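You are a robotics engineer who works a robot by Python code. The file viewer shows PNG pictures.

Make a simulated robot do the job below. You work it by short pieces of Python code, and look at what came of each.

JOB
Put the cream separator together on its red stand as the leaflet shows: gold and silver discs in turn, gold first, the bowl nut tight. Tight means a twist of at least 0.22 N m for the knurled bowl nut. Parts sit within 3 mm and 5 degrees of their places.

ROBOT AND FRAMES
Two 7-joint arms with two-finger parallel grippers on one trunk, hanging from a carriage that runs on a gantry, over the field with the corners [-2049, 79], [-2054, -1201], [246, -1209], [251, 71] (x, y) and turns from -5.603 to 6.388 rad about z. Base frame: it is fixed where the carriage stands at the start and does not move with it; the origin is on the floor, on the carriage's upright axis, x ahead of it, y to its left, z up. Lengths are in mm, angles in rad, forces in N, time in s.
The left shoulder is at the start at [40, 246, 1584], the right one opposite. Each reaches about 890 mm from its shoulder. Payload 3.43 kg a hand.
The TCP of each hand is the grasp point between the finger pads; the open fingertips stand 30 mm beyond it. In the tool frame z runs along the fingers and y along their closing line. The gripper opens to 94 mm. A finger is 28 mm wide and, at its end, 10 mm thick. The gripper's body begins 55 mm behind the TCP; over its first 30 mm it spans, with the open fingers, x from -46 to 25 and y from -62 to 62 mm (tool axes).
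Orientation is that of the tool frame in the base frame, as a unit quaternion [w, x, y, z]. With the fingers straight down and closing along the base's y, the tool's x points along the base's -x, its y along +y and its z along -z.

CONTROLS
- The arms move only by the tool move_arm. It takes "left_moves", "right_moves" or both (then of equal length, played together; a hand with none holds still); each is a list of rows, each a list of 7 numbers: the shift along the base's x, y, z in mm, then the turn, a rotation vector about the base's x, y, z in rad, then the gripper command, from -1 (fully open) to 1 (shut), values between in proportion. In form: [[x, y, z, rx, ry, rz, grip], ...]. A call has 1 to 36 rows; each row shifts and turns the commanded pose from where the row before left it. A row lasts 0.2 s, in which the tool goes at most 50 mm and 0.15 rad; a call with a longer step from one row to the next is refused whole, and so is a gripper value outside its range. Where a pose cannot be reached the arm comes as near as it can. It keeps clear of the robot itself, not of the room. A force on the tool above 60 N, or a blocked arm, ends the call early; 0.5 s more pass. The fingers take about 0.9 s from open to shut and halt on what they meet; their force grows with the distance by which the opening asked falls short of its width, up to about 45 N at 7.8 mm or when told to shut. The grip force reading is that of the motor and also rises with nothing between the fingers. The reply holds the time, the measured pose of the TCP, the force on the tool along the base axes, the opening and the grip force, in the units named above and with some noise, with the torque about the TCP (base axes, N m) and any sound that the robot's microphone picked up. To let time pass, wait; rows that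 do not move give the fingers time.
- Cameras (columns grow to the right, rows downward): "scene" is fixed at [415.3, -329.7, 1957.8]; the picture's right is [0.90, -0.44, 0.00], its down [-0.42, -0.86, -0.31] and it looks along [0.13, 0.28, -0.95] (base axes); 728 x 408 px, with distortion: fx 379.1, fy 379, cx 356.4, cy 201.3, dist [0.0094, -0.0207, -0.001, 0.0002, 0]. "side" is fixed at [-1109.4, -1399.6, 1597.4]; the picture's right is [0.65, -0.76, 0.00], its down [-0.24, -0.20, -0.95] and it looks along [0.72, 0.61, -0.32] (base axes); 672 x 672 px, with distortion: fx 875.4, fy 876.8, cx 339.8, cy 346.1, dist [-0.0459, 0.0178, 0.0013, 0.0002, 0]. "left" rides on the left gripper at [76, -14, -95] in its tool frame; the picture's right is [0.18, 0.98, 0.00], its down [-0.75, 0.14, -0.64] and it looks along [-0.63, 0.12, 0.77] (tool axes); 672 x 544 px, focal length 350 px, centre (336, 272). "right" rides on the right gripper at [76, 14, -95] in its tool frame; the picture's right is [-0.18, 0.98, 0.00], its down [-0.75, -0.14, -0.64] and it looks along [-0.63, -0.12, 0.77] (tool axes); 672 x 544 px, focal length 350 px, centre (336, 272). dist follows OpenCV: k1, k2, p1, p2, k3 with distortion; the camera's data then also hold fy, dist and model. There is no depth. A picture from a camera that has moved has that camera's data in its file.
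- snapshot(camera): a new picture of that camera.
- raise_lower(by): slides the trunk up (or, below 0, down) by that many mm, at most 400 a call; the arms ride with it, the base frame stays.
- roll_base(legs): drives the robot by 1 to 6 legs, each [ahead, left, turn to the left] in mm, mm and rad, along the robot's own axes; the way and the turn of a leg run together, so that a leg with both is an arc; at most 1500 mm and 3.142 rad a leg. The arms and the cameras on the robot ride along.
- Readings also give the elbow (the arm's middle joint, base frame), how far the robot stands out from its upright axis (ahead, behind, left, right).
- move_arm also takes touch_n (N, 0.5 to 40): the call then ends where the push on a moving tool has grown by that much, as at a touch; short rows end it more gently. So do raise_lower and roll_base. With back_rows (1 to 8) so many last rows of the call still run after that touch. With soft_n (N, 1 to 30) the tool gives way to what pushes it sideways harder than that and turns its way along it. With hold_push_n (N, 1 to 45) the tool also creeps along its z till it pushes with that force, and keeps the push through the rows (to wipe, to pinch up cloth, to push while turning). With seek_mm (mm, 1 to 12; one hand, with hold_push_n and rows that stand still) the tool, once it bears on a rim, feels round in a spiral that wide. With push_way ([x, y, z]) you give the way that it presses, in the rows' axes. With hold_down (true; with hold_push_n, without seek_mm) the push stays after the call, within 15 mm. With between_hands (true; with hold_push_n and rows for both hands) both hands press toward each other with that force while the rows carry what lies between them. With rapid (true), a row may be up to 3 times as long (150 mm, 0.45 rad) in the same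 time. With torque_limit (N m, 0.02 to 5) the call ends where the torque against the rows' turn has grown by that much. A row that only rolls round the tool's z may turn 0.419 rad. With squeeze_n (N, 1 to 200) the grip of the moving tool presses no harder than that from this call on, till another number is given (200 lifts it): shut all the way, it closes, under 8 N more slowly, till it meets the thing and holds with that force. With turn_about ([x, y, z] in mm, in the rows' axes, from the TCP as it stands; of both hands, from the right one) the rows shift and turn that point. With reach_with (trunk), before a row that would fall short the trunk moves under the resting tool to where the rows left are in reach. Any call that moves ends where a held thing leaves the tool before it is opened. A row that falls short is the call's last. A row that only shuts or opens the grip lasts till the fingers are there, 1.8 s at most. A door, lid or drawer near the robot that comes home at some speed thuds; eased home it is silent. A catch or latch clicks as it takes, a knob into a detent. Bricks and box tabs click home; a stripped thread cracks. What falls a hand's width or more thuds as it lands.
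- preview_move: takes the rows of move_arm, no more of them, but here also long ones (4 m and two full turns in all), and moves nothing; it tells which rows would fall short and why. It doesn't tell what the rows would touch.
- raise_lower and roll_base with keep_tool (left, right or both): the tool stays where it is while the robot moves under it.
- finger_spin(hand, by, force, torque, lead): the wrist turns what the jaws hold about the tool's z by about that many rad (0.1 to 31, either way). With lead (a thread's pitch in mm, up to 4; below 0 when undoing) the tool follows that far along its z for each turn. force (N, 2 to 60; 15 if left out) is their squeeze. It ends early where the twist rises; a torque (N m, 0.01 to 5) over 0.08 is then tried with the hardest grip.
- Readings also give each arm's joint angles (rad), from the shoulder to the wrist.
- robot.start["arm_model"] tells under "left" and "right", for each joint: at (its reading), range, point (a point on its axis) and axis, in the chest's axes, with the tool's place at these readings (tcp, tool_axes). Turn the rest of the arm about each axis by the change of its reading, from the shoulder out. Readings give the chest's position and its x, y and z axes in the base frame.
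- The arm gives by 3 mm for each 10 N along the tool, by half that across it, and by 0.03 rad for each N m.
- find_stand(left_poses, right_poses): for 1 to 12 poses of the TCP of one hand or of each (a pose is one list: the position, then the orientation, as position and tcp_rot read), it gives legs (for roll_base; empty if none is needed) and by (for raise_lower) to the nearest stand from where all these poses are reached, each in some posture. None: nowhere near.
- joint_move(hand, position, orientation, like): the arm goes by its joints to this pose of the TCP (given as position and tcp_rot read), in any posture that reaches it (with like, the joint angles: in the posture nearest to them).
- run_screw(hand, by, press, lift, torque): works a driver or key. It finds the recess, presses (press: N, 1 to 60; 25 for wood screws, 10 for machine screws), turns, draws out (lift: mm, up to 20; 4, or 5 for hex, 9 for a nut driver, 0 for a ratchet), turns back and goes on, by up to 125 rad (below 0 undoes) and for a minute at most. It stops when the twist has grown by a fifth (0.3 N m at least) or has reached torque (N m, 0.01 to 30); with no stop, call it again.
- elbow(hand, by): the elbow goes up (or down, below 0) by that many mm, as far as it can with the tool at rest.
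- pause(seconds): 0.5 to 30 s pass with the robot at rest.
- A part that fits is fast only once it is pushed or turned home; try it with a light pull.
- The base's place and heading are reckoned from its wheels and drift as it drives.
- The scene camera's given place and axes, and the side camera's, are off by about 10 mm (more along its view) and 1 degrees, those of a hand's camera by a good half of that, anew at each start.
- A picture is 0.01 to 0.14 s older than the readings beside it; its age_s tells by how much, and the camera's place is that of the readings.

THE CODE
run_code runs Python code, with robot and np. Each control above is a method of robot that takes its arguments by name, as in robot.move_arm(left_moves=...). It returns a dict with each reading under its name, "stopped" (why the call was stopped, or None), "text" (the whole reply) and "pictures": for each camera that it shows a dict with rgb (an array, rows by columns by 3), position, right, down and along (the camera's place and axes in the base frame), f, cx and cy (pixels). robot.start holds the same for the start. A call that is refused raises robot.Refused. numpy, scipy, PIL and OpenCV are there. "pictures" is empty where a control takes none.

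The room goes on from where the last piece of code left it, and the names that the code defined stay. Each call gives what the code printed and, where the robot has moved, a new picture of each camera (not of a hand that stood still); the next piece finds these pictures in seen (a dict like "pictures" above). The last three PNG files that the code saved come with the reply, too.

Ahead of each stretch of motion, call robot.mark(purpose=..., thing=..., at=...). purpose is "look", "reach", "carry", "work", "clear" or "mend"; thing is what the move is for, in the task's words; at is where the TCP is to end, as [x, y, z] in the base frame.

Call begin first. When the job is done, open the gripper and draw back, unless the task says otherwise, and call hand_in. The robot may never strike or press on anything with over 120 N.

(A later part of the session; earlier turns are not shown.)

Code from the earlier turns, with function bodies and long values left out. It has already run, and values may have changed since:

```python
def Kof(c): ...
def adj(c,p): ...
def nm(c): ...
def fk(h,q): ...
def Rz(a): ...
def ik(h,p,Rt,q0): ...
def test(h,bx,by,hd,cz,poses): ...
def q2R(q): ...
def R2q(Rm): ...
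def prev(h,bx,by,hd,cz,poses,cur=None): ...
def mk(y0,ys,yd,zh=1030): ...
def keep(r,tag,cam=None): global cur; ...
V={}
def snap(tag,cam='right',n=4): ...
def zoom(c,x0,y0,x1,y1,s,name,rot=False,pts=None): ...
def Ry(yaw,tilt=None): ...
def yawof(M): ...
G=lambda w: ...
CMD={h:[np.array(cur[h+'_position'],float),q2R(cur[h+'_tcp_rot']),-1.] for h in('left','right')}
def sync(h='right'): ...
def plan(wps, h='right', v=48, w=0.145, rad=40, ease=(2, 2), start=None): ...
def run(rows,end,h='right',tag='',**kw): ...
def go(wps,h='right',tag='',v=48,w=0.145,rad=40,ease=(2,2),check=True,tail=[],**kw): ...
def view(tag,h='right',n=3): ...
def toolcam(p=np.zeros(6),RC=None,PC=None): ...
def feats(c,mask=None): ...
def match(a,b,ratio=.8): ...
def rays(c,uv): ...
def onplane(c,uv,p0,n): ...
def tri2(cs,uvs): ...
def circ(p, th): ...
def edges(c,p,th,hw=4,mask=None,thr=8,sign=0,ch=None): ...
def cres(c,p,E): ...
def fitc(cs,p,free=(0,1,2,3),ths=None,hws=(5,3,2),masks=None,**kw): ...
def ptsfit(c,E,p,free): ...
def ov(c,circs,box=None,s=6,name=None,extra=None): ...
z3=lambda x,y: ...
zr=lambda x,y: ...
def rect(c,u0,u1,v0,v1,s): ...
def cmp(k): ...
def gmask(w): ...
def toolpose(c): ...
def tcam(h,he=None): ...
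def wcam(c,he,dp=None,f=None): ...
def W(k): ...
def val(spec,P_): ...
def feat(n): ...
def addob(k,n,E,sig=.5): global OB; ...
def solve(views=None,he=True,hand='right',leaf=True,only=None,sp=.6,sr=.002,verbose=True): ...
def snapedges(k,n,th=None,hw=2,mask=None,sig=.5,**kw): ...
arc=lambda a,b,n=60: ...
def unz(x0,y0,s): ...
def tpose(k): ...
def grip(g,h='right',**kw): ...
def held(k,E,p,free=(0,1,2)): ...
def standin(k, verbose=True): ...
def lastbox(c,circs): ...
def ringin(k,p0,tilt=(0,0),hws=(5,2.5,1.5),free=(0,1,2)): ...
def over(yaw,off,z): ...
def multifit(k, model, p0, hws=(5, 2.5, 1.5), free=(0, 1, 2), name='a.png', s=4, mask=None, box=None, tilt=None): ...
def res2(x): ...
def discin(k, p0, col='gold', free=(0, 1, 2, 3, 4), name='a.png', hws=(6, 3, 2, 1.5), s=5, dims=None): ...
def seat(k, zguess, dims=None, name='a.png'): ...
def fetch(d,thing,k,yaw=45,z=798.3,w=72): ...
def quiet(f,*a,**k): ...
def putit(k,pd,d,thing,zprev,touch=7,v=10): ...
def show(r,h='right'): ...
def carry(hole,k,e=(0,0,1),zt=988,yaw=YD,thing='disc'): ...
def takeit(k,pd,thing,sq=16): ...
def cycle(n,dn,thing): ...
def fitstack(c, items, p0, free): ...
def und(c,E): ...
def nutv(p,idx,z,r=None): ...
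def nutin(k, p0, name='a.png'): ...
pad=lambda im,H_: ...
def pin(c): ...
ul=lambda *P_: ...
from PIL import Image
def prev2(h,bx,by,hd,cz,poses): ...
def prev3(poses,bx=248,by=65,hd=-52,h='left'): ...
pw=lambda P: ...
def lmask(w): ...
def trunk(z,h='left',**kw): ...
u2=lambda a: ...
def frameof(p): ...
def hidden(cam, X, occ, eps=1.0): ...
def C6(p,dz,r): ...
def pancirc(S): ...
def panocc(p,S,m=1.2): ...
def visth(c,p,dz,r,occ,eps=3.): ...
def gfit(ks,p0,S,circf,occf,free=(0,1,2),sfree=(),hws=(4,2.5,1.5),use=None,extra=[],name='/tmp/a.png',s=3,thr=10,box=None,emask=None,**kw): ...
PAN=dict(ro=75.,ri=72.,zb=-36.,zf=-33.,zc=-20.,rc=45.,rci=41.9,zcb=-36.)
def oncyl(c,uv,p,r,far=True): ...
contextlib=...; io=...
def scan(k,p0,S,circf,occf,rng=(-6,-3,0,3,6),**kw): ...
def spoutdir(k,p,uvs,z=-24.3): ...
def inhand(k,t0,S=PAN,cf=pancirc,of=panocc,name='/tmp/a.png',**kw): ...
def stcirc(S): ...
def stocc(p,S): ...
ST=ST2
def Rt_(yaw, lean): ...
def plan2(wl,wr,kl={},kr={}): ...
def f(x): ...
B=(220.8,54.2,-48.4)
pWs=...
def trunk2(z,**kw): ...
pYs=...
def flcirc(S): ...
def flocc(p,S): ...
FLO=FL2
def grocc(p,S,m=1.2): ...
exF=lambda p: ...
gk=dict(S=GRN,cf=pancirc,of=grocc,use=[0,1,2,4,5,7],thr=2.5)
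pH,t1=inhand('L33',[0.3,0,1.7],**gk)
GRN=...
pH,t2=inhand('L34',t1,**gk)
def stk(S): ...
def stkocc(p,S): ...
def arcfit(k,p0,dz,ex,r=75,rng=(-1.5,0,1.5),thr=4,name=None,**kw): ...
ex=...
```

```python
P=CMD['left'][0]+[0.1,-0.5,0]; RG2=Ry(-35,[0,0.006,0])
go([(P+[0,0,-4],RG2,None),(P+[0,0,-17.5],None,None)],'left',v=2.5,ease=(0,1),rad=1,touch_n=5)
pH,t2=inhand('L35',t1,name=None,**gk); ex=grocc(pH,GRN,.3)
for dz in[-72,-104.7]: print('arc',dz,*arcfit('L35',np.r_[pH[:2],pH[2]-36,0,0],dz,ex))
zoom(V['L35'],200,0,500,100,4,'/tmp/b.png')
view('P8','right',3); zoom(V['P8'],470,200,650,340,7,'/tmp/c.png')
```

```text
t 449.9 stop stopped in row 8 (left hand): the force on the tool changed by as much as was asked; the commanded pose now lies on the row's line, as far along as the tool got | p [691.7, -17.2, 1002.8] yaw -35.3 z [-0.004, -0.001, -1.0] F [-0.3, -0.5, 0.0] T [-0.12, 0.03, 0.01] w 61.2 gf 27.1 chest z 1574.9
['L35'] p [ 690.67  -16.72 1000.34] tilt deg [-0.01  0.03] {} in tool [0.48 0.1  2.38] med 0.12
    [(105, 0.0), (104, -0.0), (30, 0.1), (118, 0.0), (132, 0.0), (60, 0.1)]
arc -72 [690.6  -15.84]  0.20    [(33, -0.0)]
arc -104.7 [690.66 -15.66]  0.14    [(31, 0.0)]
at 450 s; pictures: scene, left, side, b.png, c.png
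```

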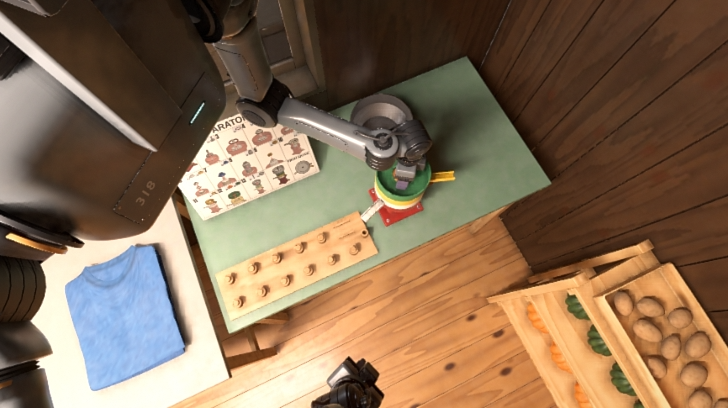

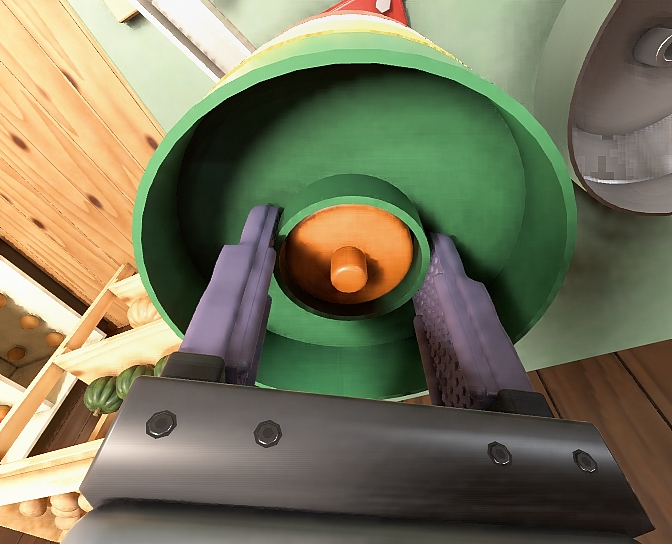

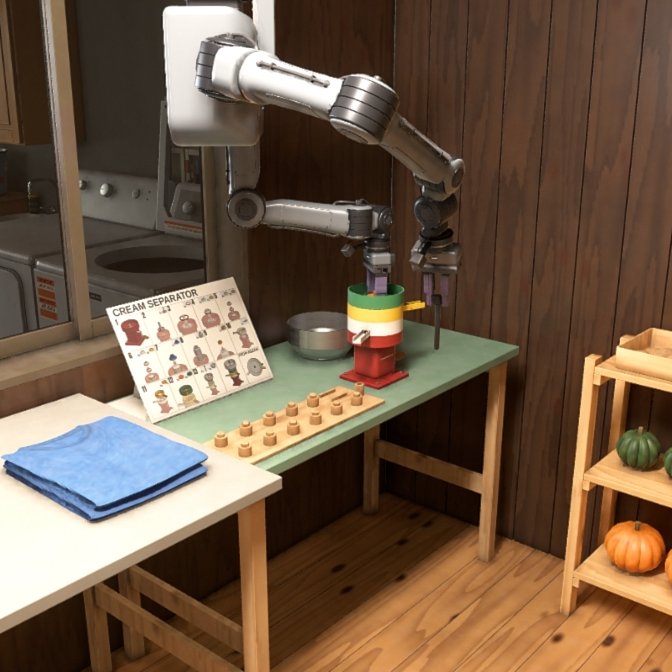

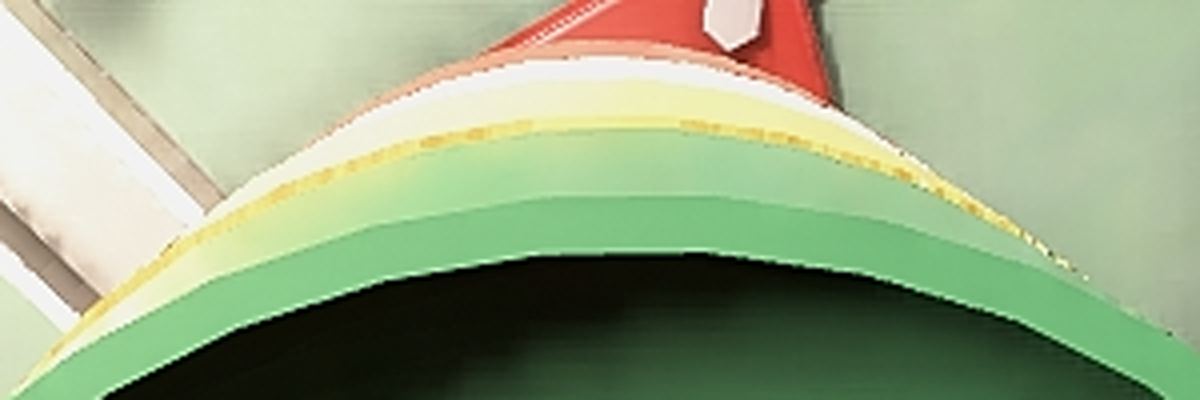

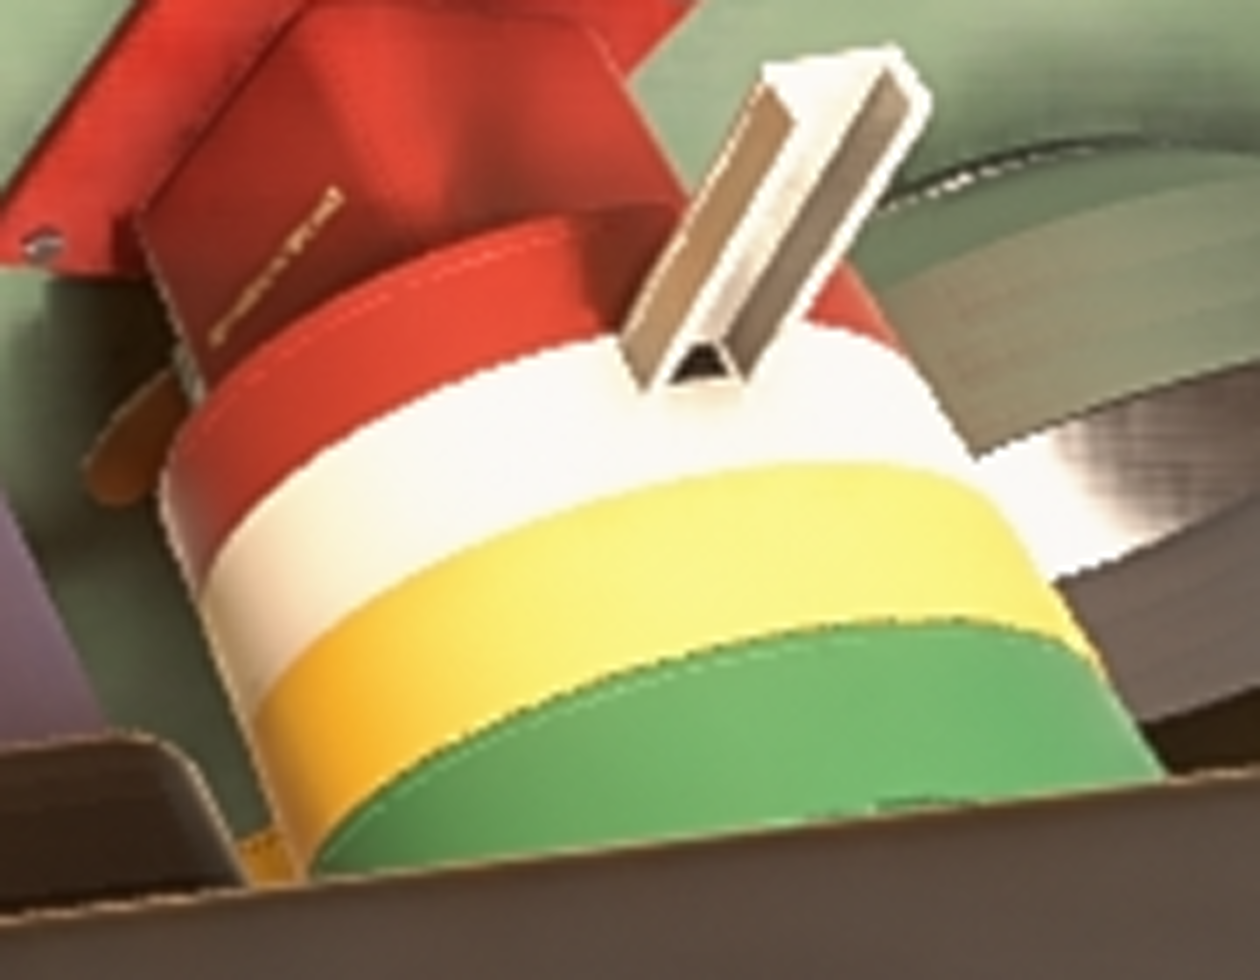

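```python
gam=lambda k,g=.7:(255*(V[k]['rgb']/255.)**g).astype(np.uint8)
zoom(gam('L34'),520,0,672,220,6,'/tmp/a.png'); zoom(gam('L15'),570,155,672,355,6,'/tmp/b.png')
c=W('L34'); ov(c,[(754,229,847,104),(754,229,780,11),(754,229,757,11),(754,229,757,71)],box=[520,0,672,220],s=6,name='/tmp/c.png')
```

```text
at 450 s; pictures: a.png, b.png, c.png
```

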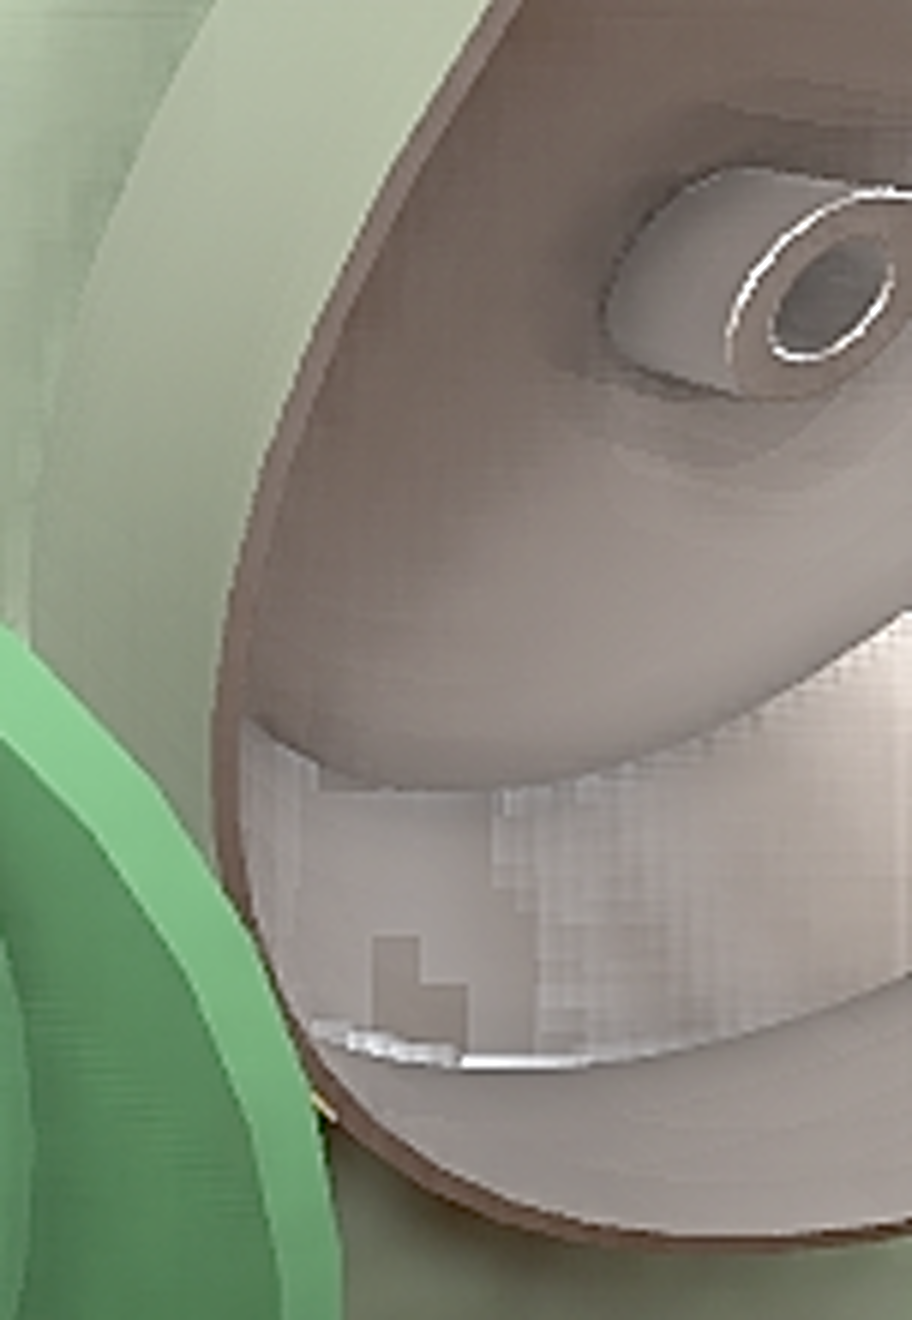

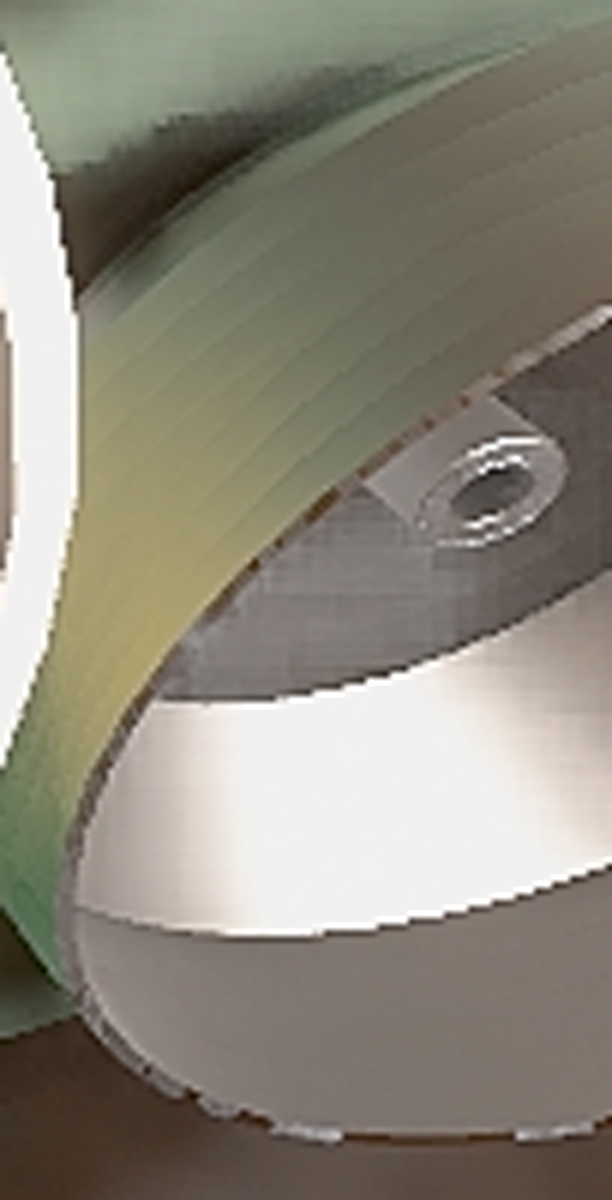

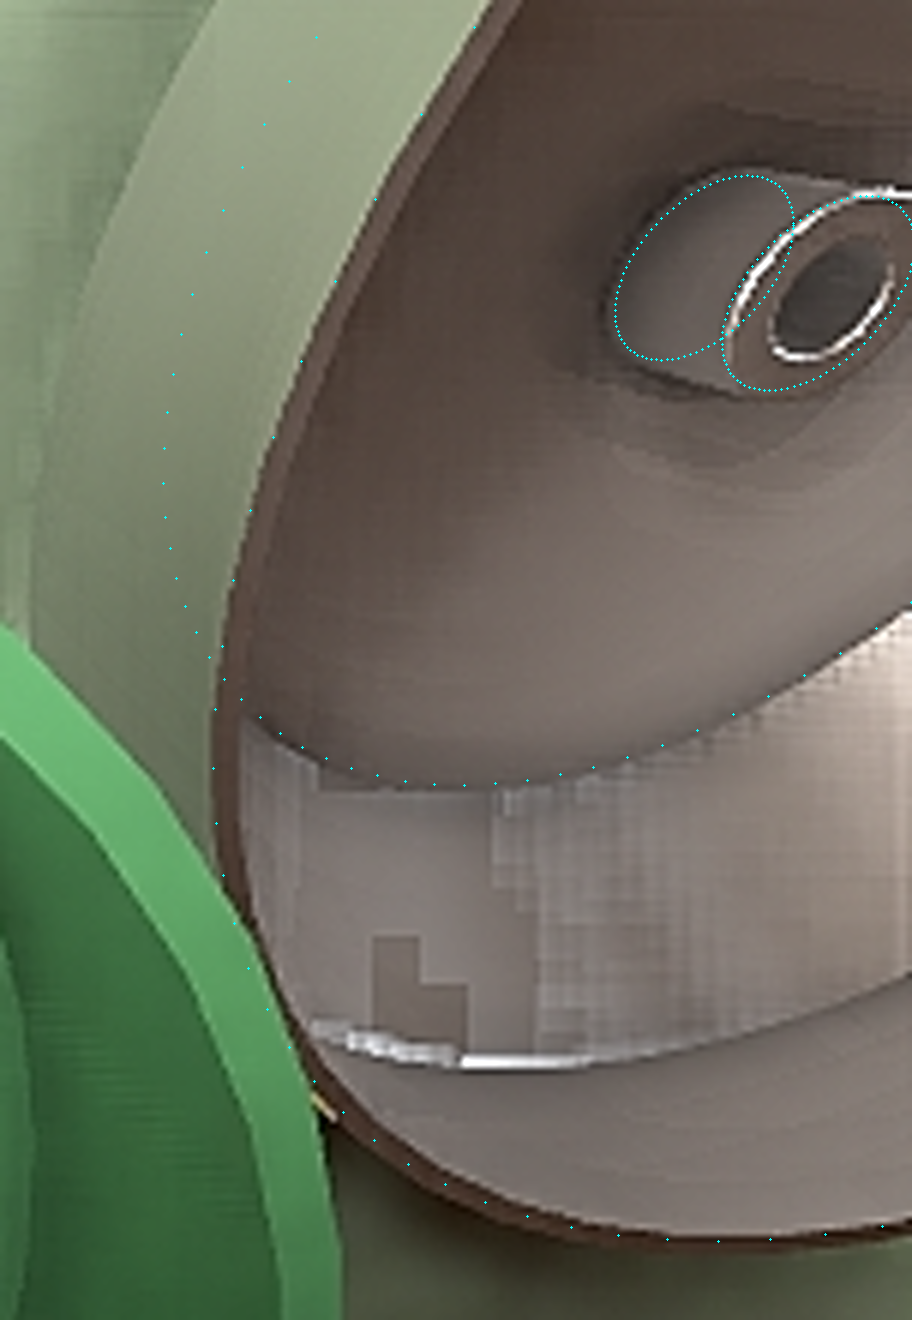

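```python
ua=unz(520,0,6); ub=unz(570,155,6); c1=W('L34'); c2=W('L15')
TK2=fitstack(None,[(c1,ua((490,0),(385,180),(300,365),(235,560),(211,760),(235,920),(340,1125),(460,1200),(600,1238),(750,1250),(900,1238)),'z','ro'),
 (c1,ua((522,0),(410,190),(325,380),(262,570),(240,760),(400,1140),(550,1212),(750,1234),(900,1220)),'z','ri'),
 (c1,ua((250,712),(350,770),(470,790),(620,765),(770,700),(900,615)),'zf','rf'),
 (c1,ua((330,1035),(520,1072),(700,1045),(900,975)),'zk','ri'),
 (c1,ua((603,320),(630,245),(690,185),(750,165)),'zf','rt'),
 (c1,ua((727,345),(755,265),(815,205),(880,188),(780,402),(850,380),(900,335)),'zt','rt'),
 (c1,ua((772,335),(790,280),(850,238),(893,265),(868,325),(810,360)),'zt','rh'),
 (c2,ub((600,312),(450,405),(300,515),(150,672),(68,840),(60,960),(130,1080),(280,1135),(440,1148),(600,1135)),'z','ro'),
 (c2,ub((160,700),(270,703),(400,675),(600,575)),'zf','rf'),
 (c2,ub((85,912),(260,938),(420,920),(600,872)),'zk','ri'),
 (c2,ub((418,520),(450,462),(530,434),(568,462),(540,515),(460,548)),'zt','rt'),
 (c2,ub((450,505),(490,468),(532,472),(505,510),(470,520)),'zt','rh')],
 dict(x=754,y=229,z=847,ro=104,ri=101,zf=757,rf=71,zk=797,rt=12,zt=780,rh=7),['x','y','z','ro','ri','zf','rf','zk','rt','zt','rh'])
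tx,ty=TK2['x'],TK2['y']
for y0,y1 in[(0,-35),(-35,-35),(20,20),(45,20)]:
  print(y0,y1,prev3([((691,-17,1003),-35,1575),((691,-17,1050),-35,1575),((735,150,1045),(y0-35)/2,1575),((tx,ty,930),y0,1575),((tx,ty,790),y0,1575),((tx,ty,1058),y0,1575),((691,-17,1056),y1,1575),((691,-17,1036),y1,1575),((691,-17,1140),y1,1628),((850,150,1150),y1,1628)],*B)[:220])
```

```text
{'x': 752.7, 'y': 227.6, 'z': 851.1, 'ro': 104.5, 'ri': 101.5, 'zf': 759.8, 'rf': 71.3, 'zk': 798.9, 'rt': 12.2, 'zt': 785.1, 'rh': 6.8} rms 0.46
0 -35 left hand would fall short: row 10 (row 10: the arm would meet the robot's body; short by 186.0 mm and 0.0 rad; another posture of the arm reaches the last pose; with reach_with the robot looks for a place from which the
-35 -35 left hand would fall short: row 10 (row 10: the arm would meet the robot's body; short by 195.0 mm and 0.0 rad; another posture of the arm reaches the last pose; with reach_with the robot looks for a place from which the
20 20 every row is in reach
45 20 every row is in reach
at 450 s; pictures: scene, side
```

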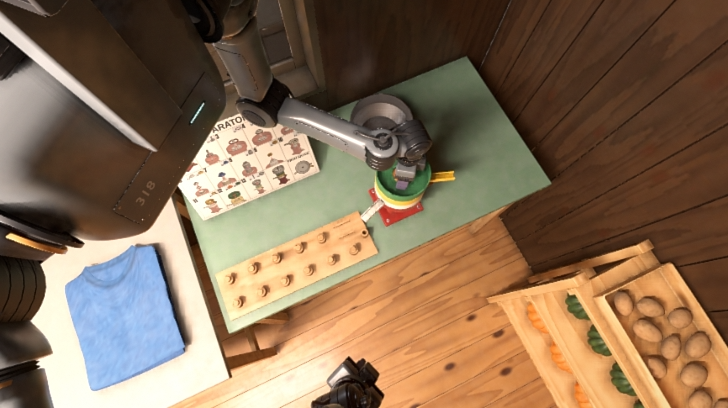

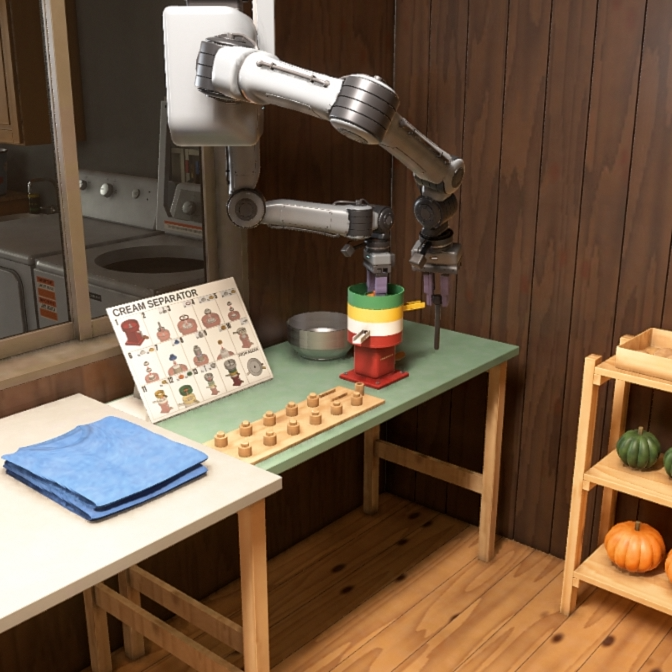

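```python
print(prev3([((691,-17,1036),20,1575),((691,-17,1142),20,1575),((850,150,1150),20,1575),((930,200,1100),20,1575)],*B)[:200])
robot.mark(purpose='clear',thing='green float chamber',at=[691,-17,1050])
grip(G(76),'left'); P=CMD['left'][0].copy()
go([(P+[0,0,50],None,None)],'left',v=18,ease=(3,0))
view('L36','left',2)
robot.mark(purpose='reach',thing='steel tank',at=[tx,ty,796])
RT=Ry(20)
go([((725,125,1055),Ry(-10),G(55)),((tx,ty,940),RT,G(42)),((tx,ty,835),RT,G(42))],'left',v=42,rad=[60,55],ease=(1,4))
view('L37','left',3)
pGs,_=gfit(['L36'],pH,GRN,pancirc,grocc,free=(0,1,2,3,4),use=[0,1,2,3,4,5,7],hws=(3,2,1.5),name=None,thr=2.5)
for dz in[-72,-104.7]: print('arc',dz,*arcfit('L36',np.r_[pGs[:2],pGs[2]-36,0,0],dz,grocc(pGs,GRN,.3)))
pF3,_=gfit(['L36'],pGs+[0,0,-20,0,0],FLO,flcirc,flocc,free=(0,1,2),use=[0,2,3],extra=grocc(pGs,GRN),hws=(3,2,1.5),thr=5,name=None); print('float-chamber',pF3[:3]-pGs[:3])
Image.fromarray(V['L36']['rgb']).save('/tmp/b.png')
ov(W('L37'),[(tx,ty,851,104.5),(tx,ty,785,12.2),(tx,ty,785,6.8),(tx,ty,760,12.2),(tx,ty,760,71.3),(tx,ty,799,101.5)],box=[0,0,672,544],s=2,name='/tmp/a.png')
```

```text
every row is in reach
t 450.5 stop None | p [691.8, -17.0, 1002.7] yaw -34.7 z [-0.003, -0.001, -1.0] F [-0.8, 0.1, -0.4] T [0.03, 0.03, -0.01] w 75.8 gf 0.0 chest z 1575.0
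t 452.0 stop None | p [690.7, -16.6, 1052.3] yaw -34.6 z [-0.003, -0.001, -1.0] F [-0.7, -1.1, -0.8] T [0.05, 0.01, 0.02] w 75.8 gf 0.0 chest z 1575.0
t 455.0 stop None | p [752.5, 227.1, 836.3] yaw 20.1 z [-0.001, 0.004, -1.0] F [1.1, 0.2, -0.4] T [0.05, 0.01, -0.01] w 42.5 gf 0.1 chest z 1574.6
['L36'] p [ 690.09  -16.87 1001.1 ] tilt deg [-0.04 -0.04] {} in tool [-0.21  0.24 52.39] med 0.12
    [(140, -0.0), (136, 0.0), (19, 0.1), (112, -0.1), (179, -0.0), (178, 0.1), (73, 0.1)]
arc -72 [690.11 -16.32]  0.21    [(32, 0.0)]
arc -104.7 [690.25 -16.07]  0.12    [(32, -0.0)]
['L36'] p [690.1  -17.64 981.09] tilt deg [-0.04 -0.04] {} in tool [-0.69 -0.36 72.4 ] med 0.24
    [(130, 0.1), (106, 0.0), (176, -0.3)]
float-chamber [  0.008  -0.774 -20.008]
at 455 s; pictures: scene, left, side, b.png, a.png
```

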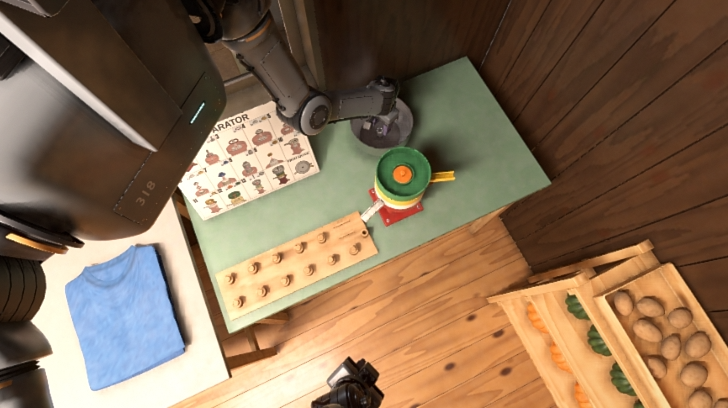

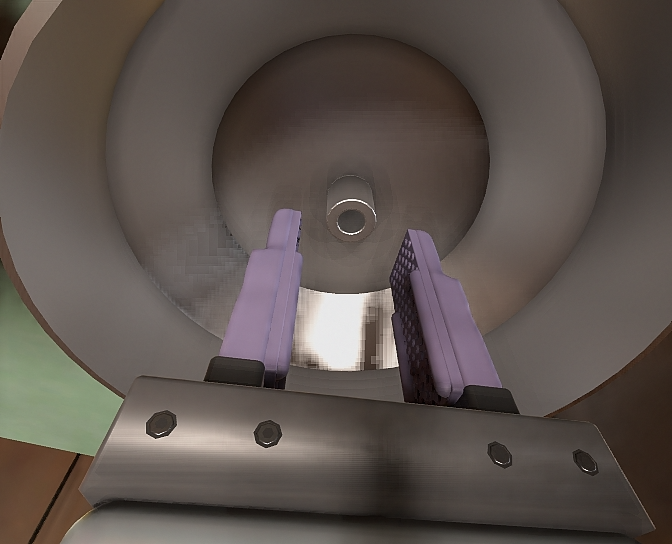

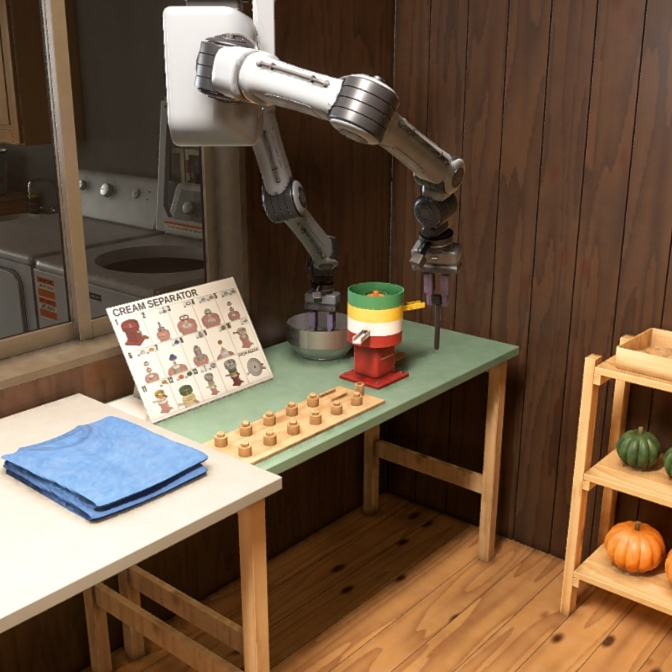

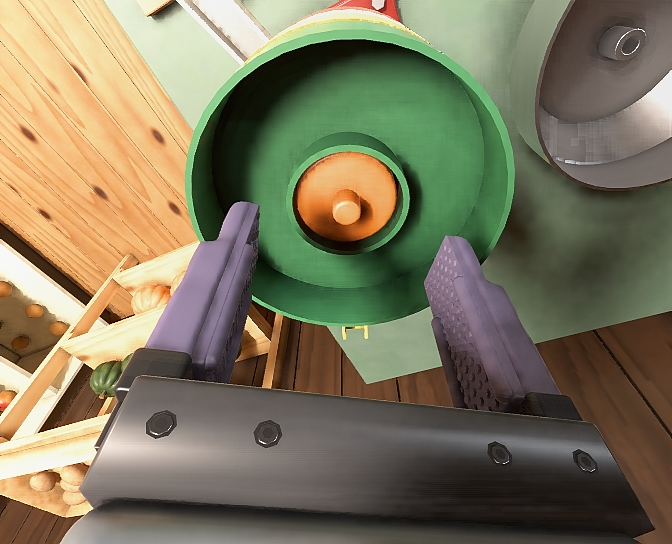

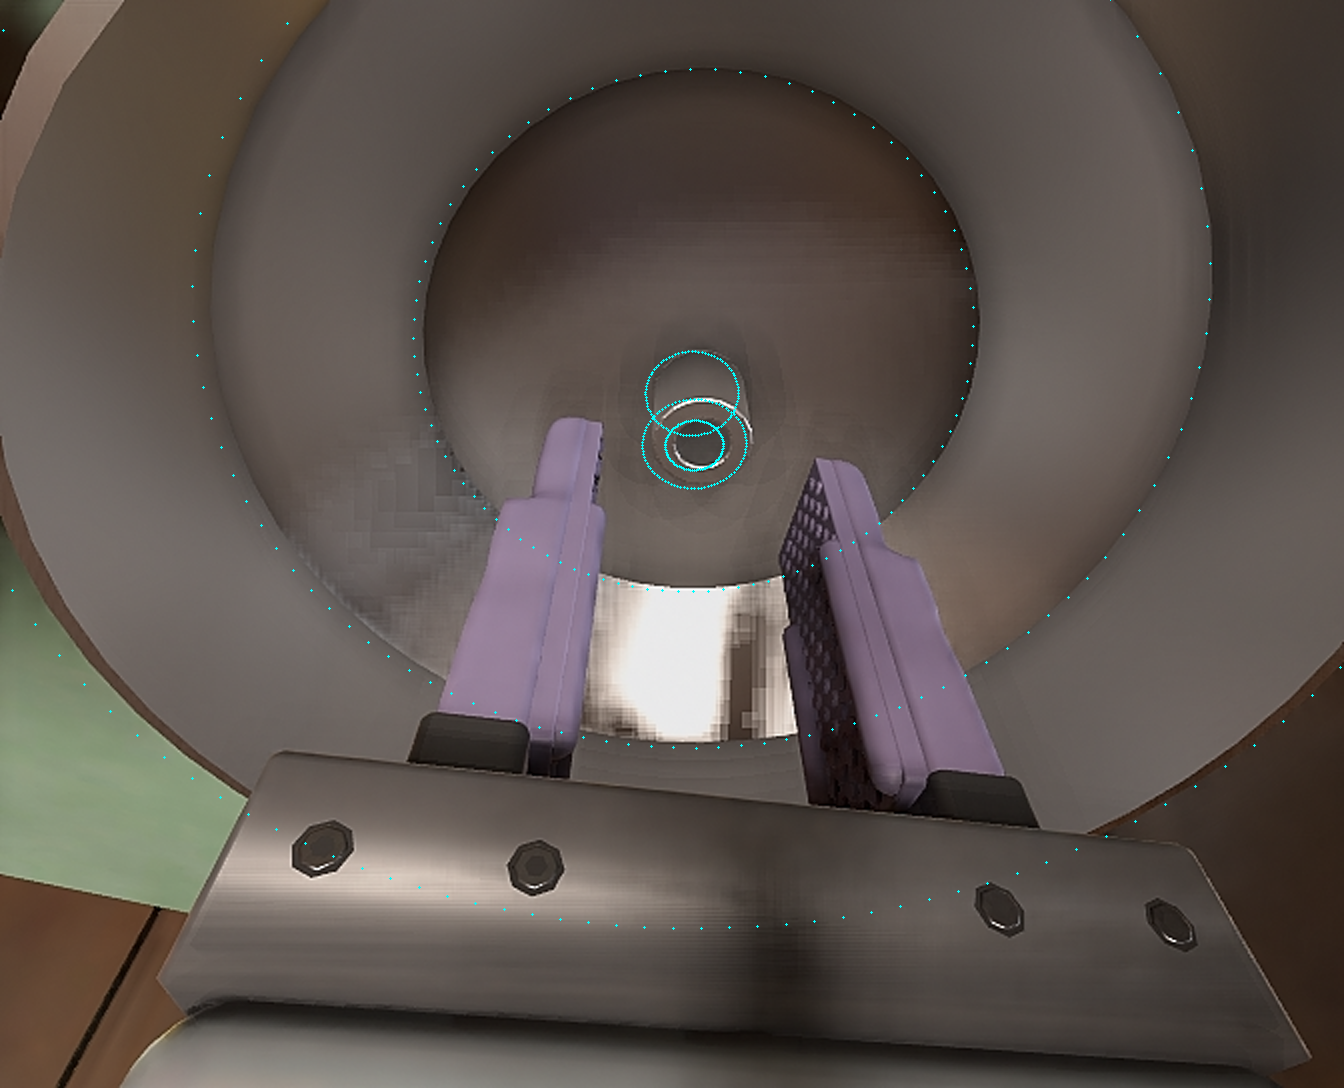

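```python
TNK=dict(rf=71.3,zk=39.,ri=101.5,zr=91.,ro=104.5,rt=12.1,zt=25.,rh=6.8)
def tkcirc(S): return [(0,S['rf']),(S['zk'],S['ri']),(S['zr'],S['ri']),(S['zr'],S['ro']),(0,S['rt']),(S['zt'],S['rt']),(S['zt'],S['rh'])]
def tkocc(p,S): return [(p,'cyl',S['ro'],S['zk'],S['zr']),(p,'cyl',S['ri']+.3,S['zk'],S['zr']),(p,'cyl',S['rt']-.2,0,S['zt']),(p,'ann',S['zt']-.3,0,S['rt']-.2)]
pT,_=gfit(['L37'],[752.2,229.6,757.8,0,0],TNK,tkcirc,tkocc,free=(0,1,2),use=[0,1,4,5],hws=(5,3,2),name=None,thr=2)
pT,TN2=gfit(['L37'],pT,TNK,tkcirc,tkocc,free=(0,1,2),sfree=('zk','zr','ro','rt','zt','rh','ri'),hws=(5,3,2,1.5),s=2,thr=2,box=[0,0,672,544])
pT3,TN3=gfit(['L36','L37'],pT,TN2,tkcirc,tkocc,free=(0,1,2),sfree=('rf','zk','zr','ro','rt','zt','rh','ri'),hws=(3,2,1.5),name=None,thr=2)
```

```text
['L37'] p [752.12 229.63 757.67] tilt deg [0. 0.] {} in tool [-0.52  1.67 77.76] med 0.58
    [(132, -0.8), (101, 0.2), (92, 0.6), (128, 0.8)]
['L37'] p [751.59 229.29 758.31] tilt deg [0. 0.] {'zk': 38.86, 'zr': 91.43, 'ro': 103.93, 'rt': 11.23, 'zt': 25.64, 'rh': 6.42, 'ri': 100.98} in tool [ 0.09  1.53 77.12] med 0.18
    [(139, -0.0), (104, 0.0), (47, -0.0), (36, 0.1), (87, -0.3), (162, 0.1), (175, 0.0)]
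['L36', 'L37'] p [752.82 230.17 755.48] tilt deg [0. 0.] {'rf': 72.51, 'zk': 39.35, 'zr': 92.86, 'ro': 105.85, 'rt': 11.66, 'zt': 25.65, 'rh': 6.61, 'ri': 102.78} in tool [-1.37  1.93 79.96] med 0.41
    [(53, 0.5), (32, 0.8), (66, 0.0), (61, -0.1), (84, -0.8), (167, 0.0), (166, -0.1), (139, -0.0), (104, -0.0), (47, -0.1), (37, 0.0), (92, -0.0), (167, 0.2), (179, -0.1)]
at 455 s; pictures: a.png
```

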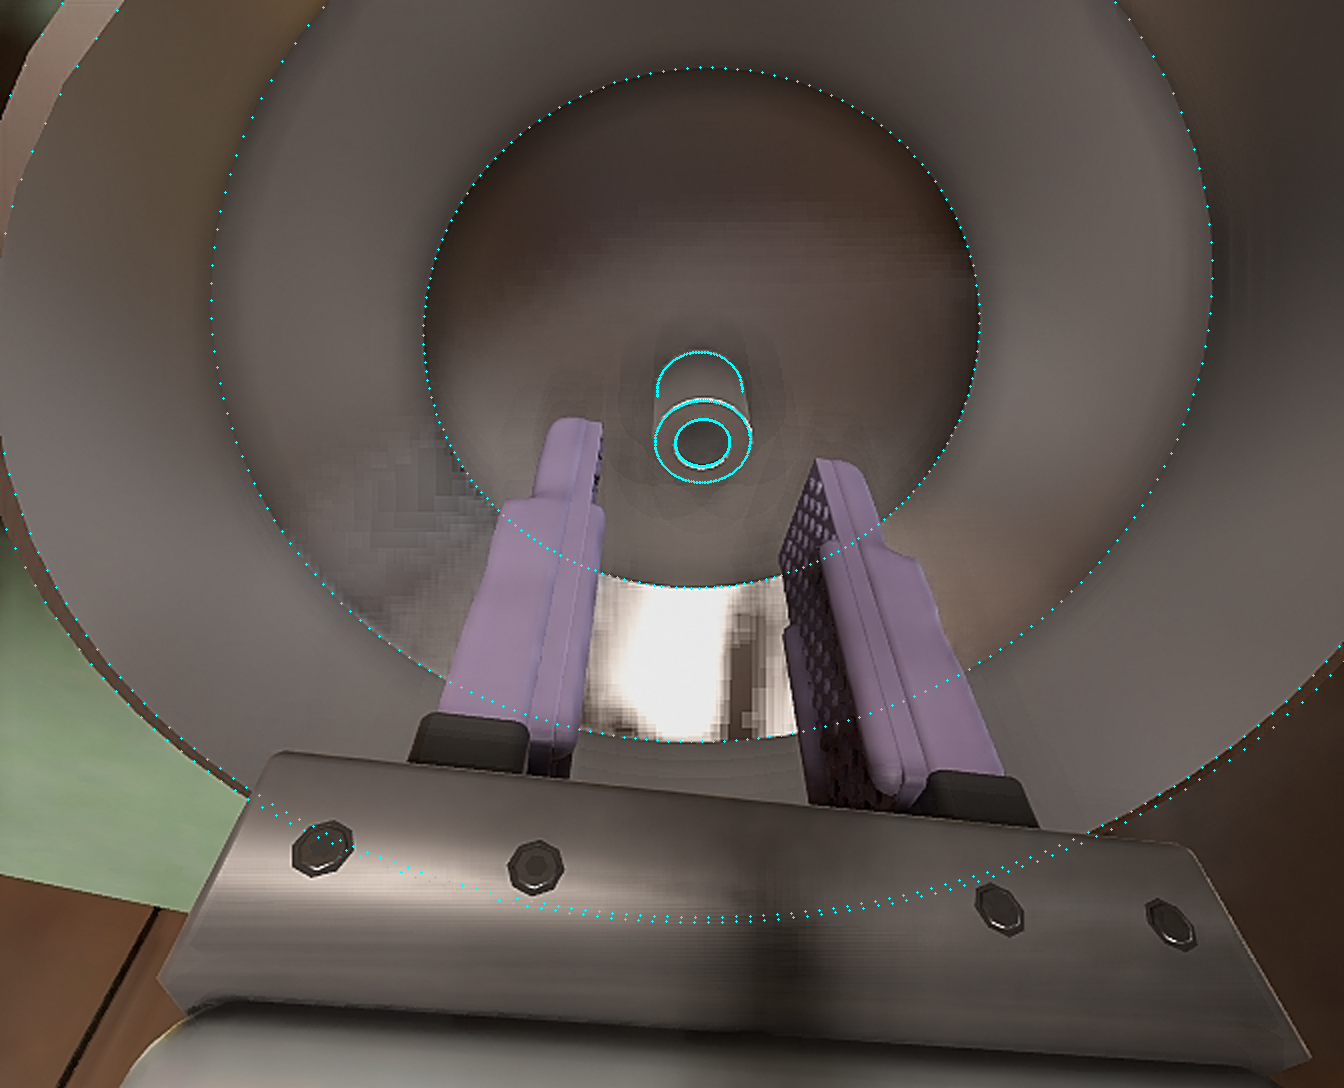

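```python
TNK={k:v*72/71.3 for k,v in TN2.items()}
pT,_=gfit(['L37'],pT+[.8,.4,-1.6,0,0],TNK,tkcirc,tkocc,free=(0,1,2),hws=(3,2,1.5),name=None,thr=2); pt,Rt=tpose('L37'); tt=Rt.T@(pT[:3]-pt)
d=(pT[:3]-pt)*[.85,.85,0]; P=CMD['left'][0]+d
go([(P+[0,0,-14],None,None),(P+[0,0,-(tt[2]-35.5)],None,None)],'left',v=8,ease=(1,3),rad=4,touch_n=4)
view('L38','left',3)
pT2,_=gfit(['L38'],pT,TNK,tkcirc,tkocc,free=(0,1,2),hws=(5,3,2,1.5),s=2,thr=2,box=[0,0,672,544])
d7=snap('d7b','side',5); zoom(d7,275,265,375,370,9,'/tmp/b.png')
```

```text
['L37'] p [752.3  229.78 756.66] tilt deg [0. 0.] {} in tool [-0.75  1.75 78.77] med 0.17
    [(139, -0.0), (104, 0.0), (47, -0.0), (36, 0.1), (86, -0.3), (157, 0.1), (173, 0.0)]
t 457.3 stop None | p [753.1, 229.1, 792.5] yaw 20.1 z [-0.001, 0.004, -1.0] F [0.8, 0.9, 0.0] T [0.02, 0.03, 0.02] w 42.5 gf 0.1 chest z 1574.6
['L38'] p [752.1  230.11 757.02] tilt deg [0. 0.] {} in tool [ 0.2   0.77 36.03] med 0.24
    [(137, -0.1), (61, 0.1), (8, 0.1), (8, 0.1), (65, -0.7), (128, -0.5), (176, 0.1)]
at 457 s; pictures: scene, left, side, a.png, b.png
```

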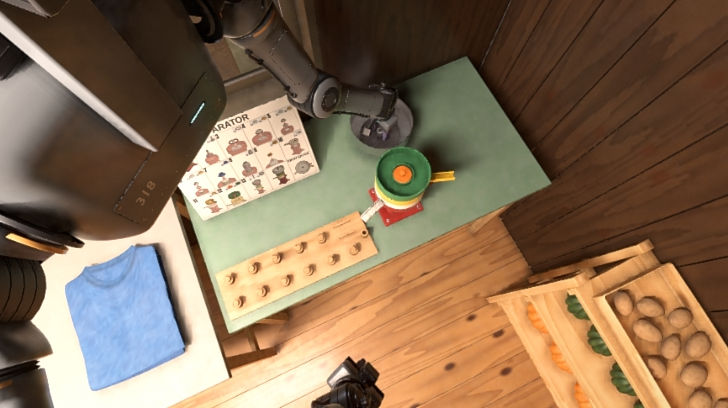

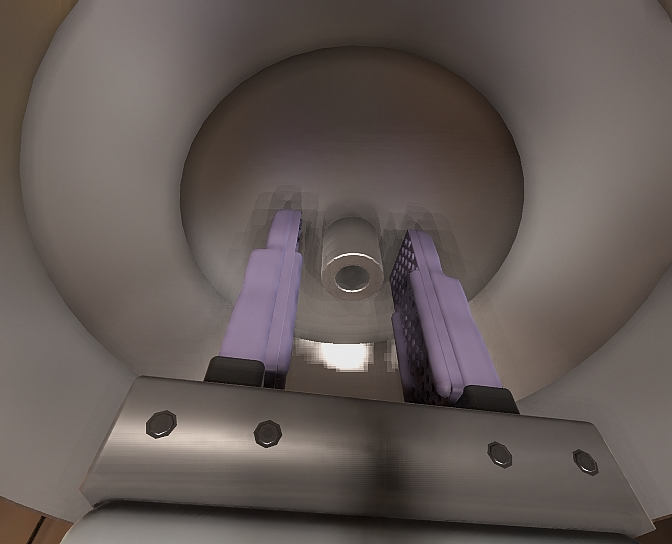

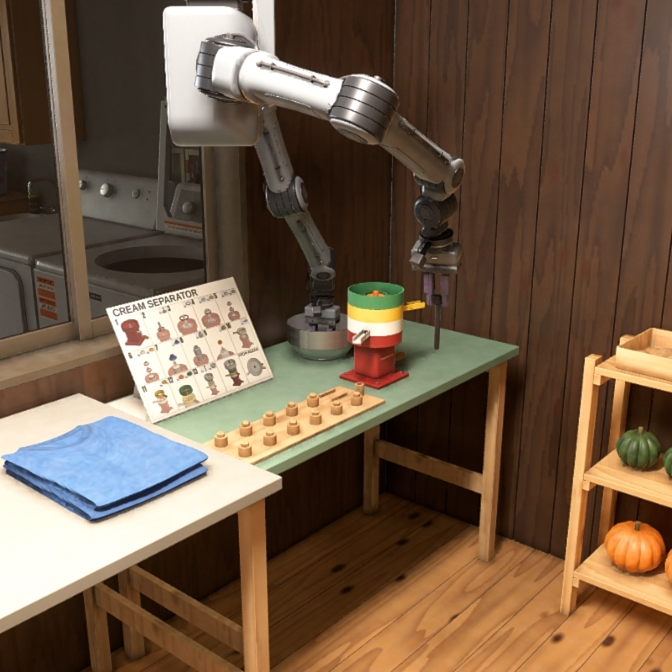

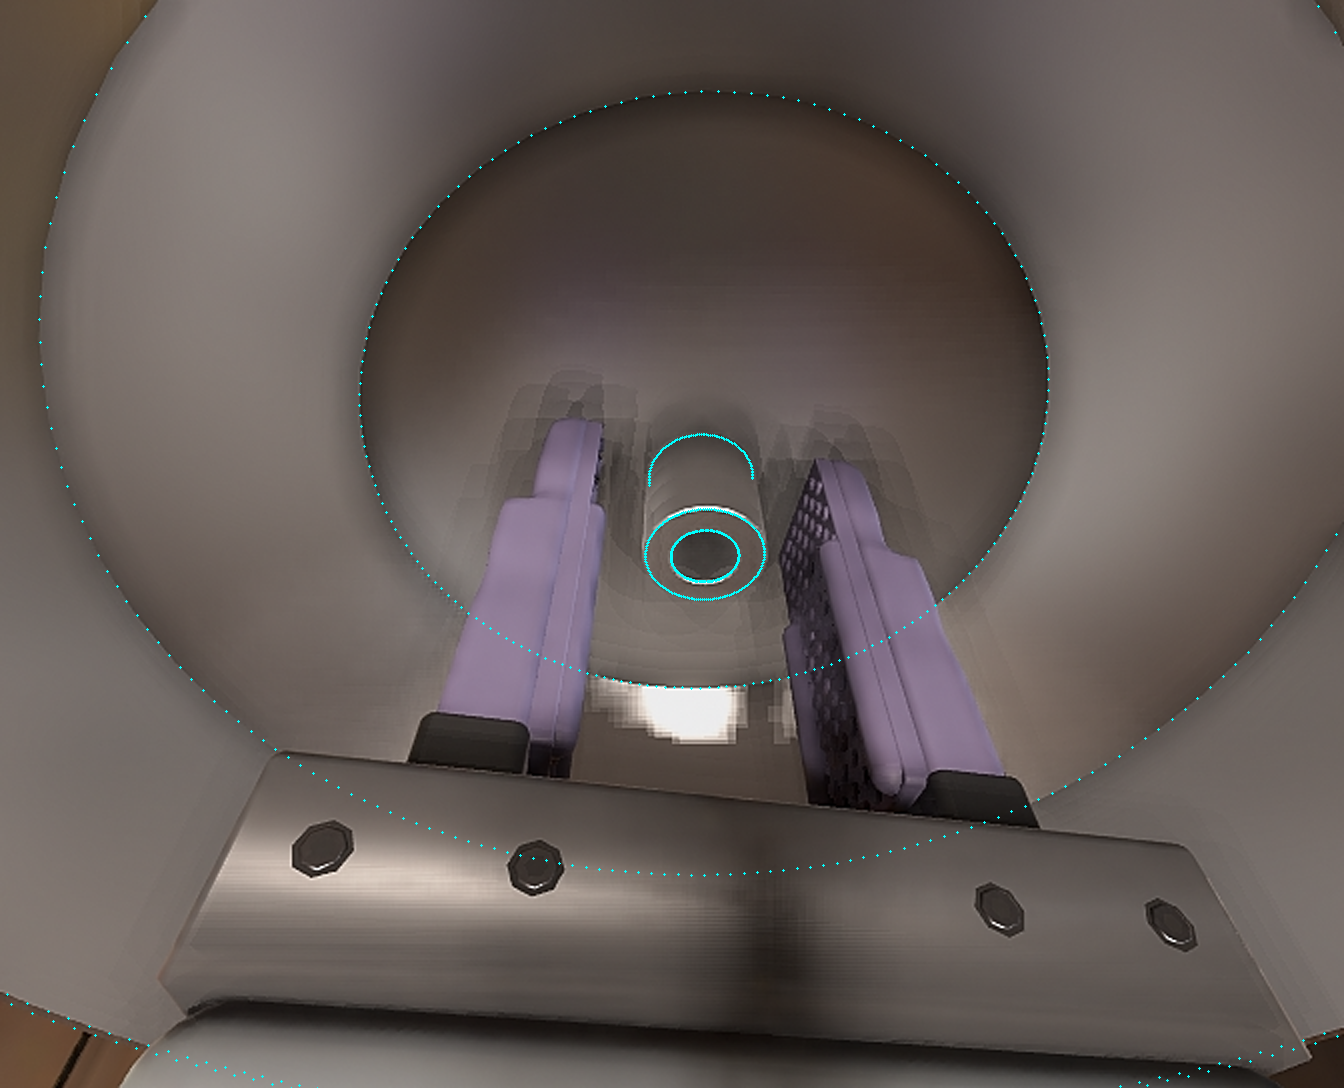

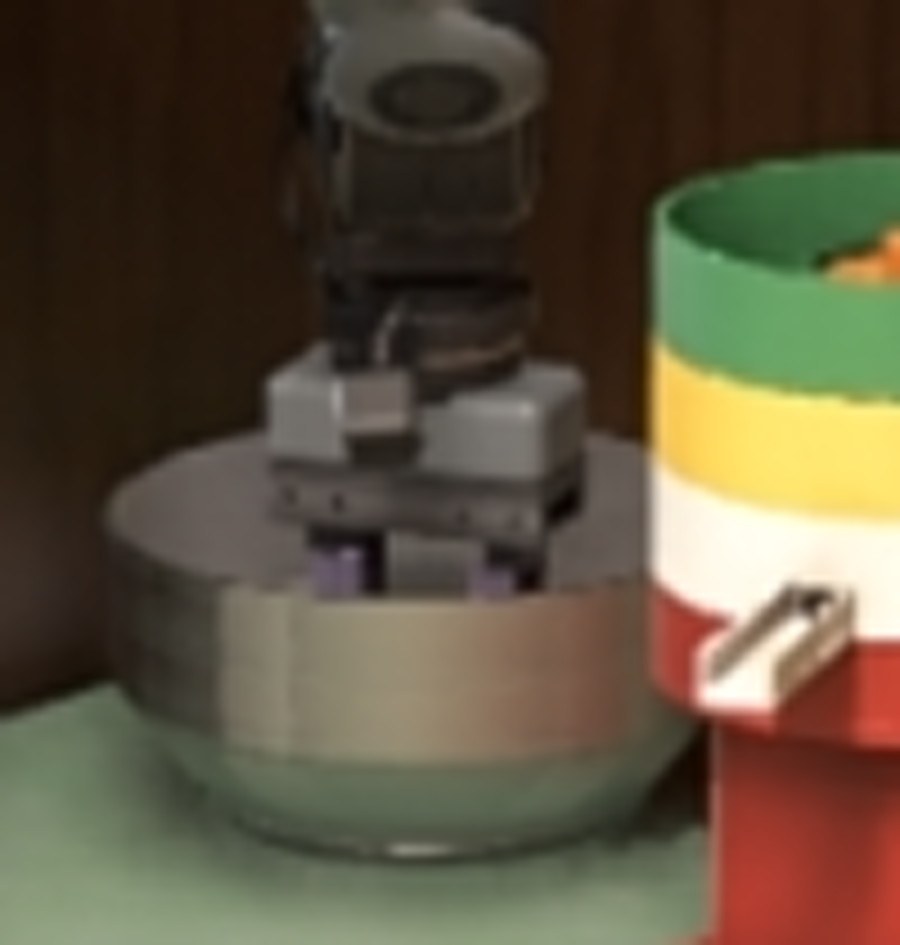

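```python
grip(G(15.5),'left')
robot.mark(purpose='carry',thing='steel tank',at=[690,-16,1039])
go([(CMD['left'][0]+[0,0,10],None,None)],'left',v=3.5,ease=(1,0),tail=[G(15.5)]*2); print(cur.get('left_mean force'))
tk=dict(S=TNK,cf=tkcirc,of=tkocc,use=[0,1,6],thr=2)
pH,t1=inhand('L39',[0.2,0,36],**tk)
```

```text
t 458.6 stop None | p [752.6, 229.0, 792.3] yaw 20.1 z [-0.0, 0.002, -1.0] F [-0.1, -0.2, -0.1] T [-0.04, -0.03, -0.04] w 22.2 gf 35.6 chest z 1574.6
t 459.9 stop None | p [751.7, 230.4, 801.1] yaw 20.3 z [-0.002, 0.002, -1.0] F [0.0, -0.1, -4.6] T [0.01, -0.01, -0.01] w 21.9 gf 34.9 chest z 1574.6
[-0.02, 0.07, -3.91]
['L39'] p [751.01 230.17 766.17] tilt deg [0.01 0.05] {} in tool [-0.21  0.18 35.92] med 0.20
    [(130, -0.1), (66, 0.1), (102, 0.2)]
at 460 s; pictures: scene, left, side, a.png
```

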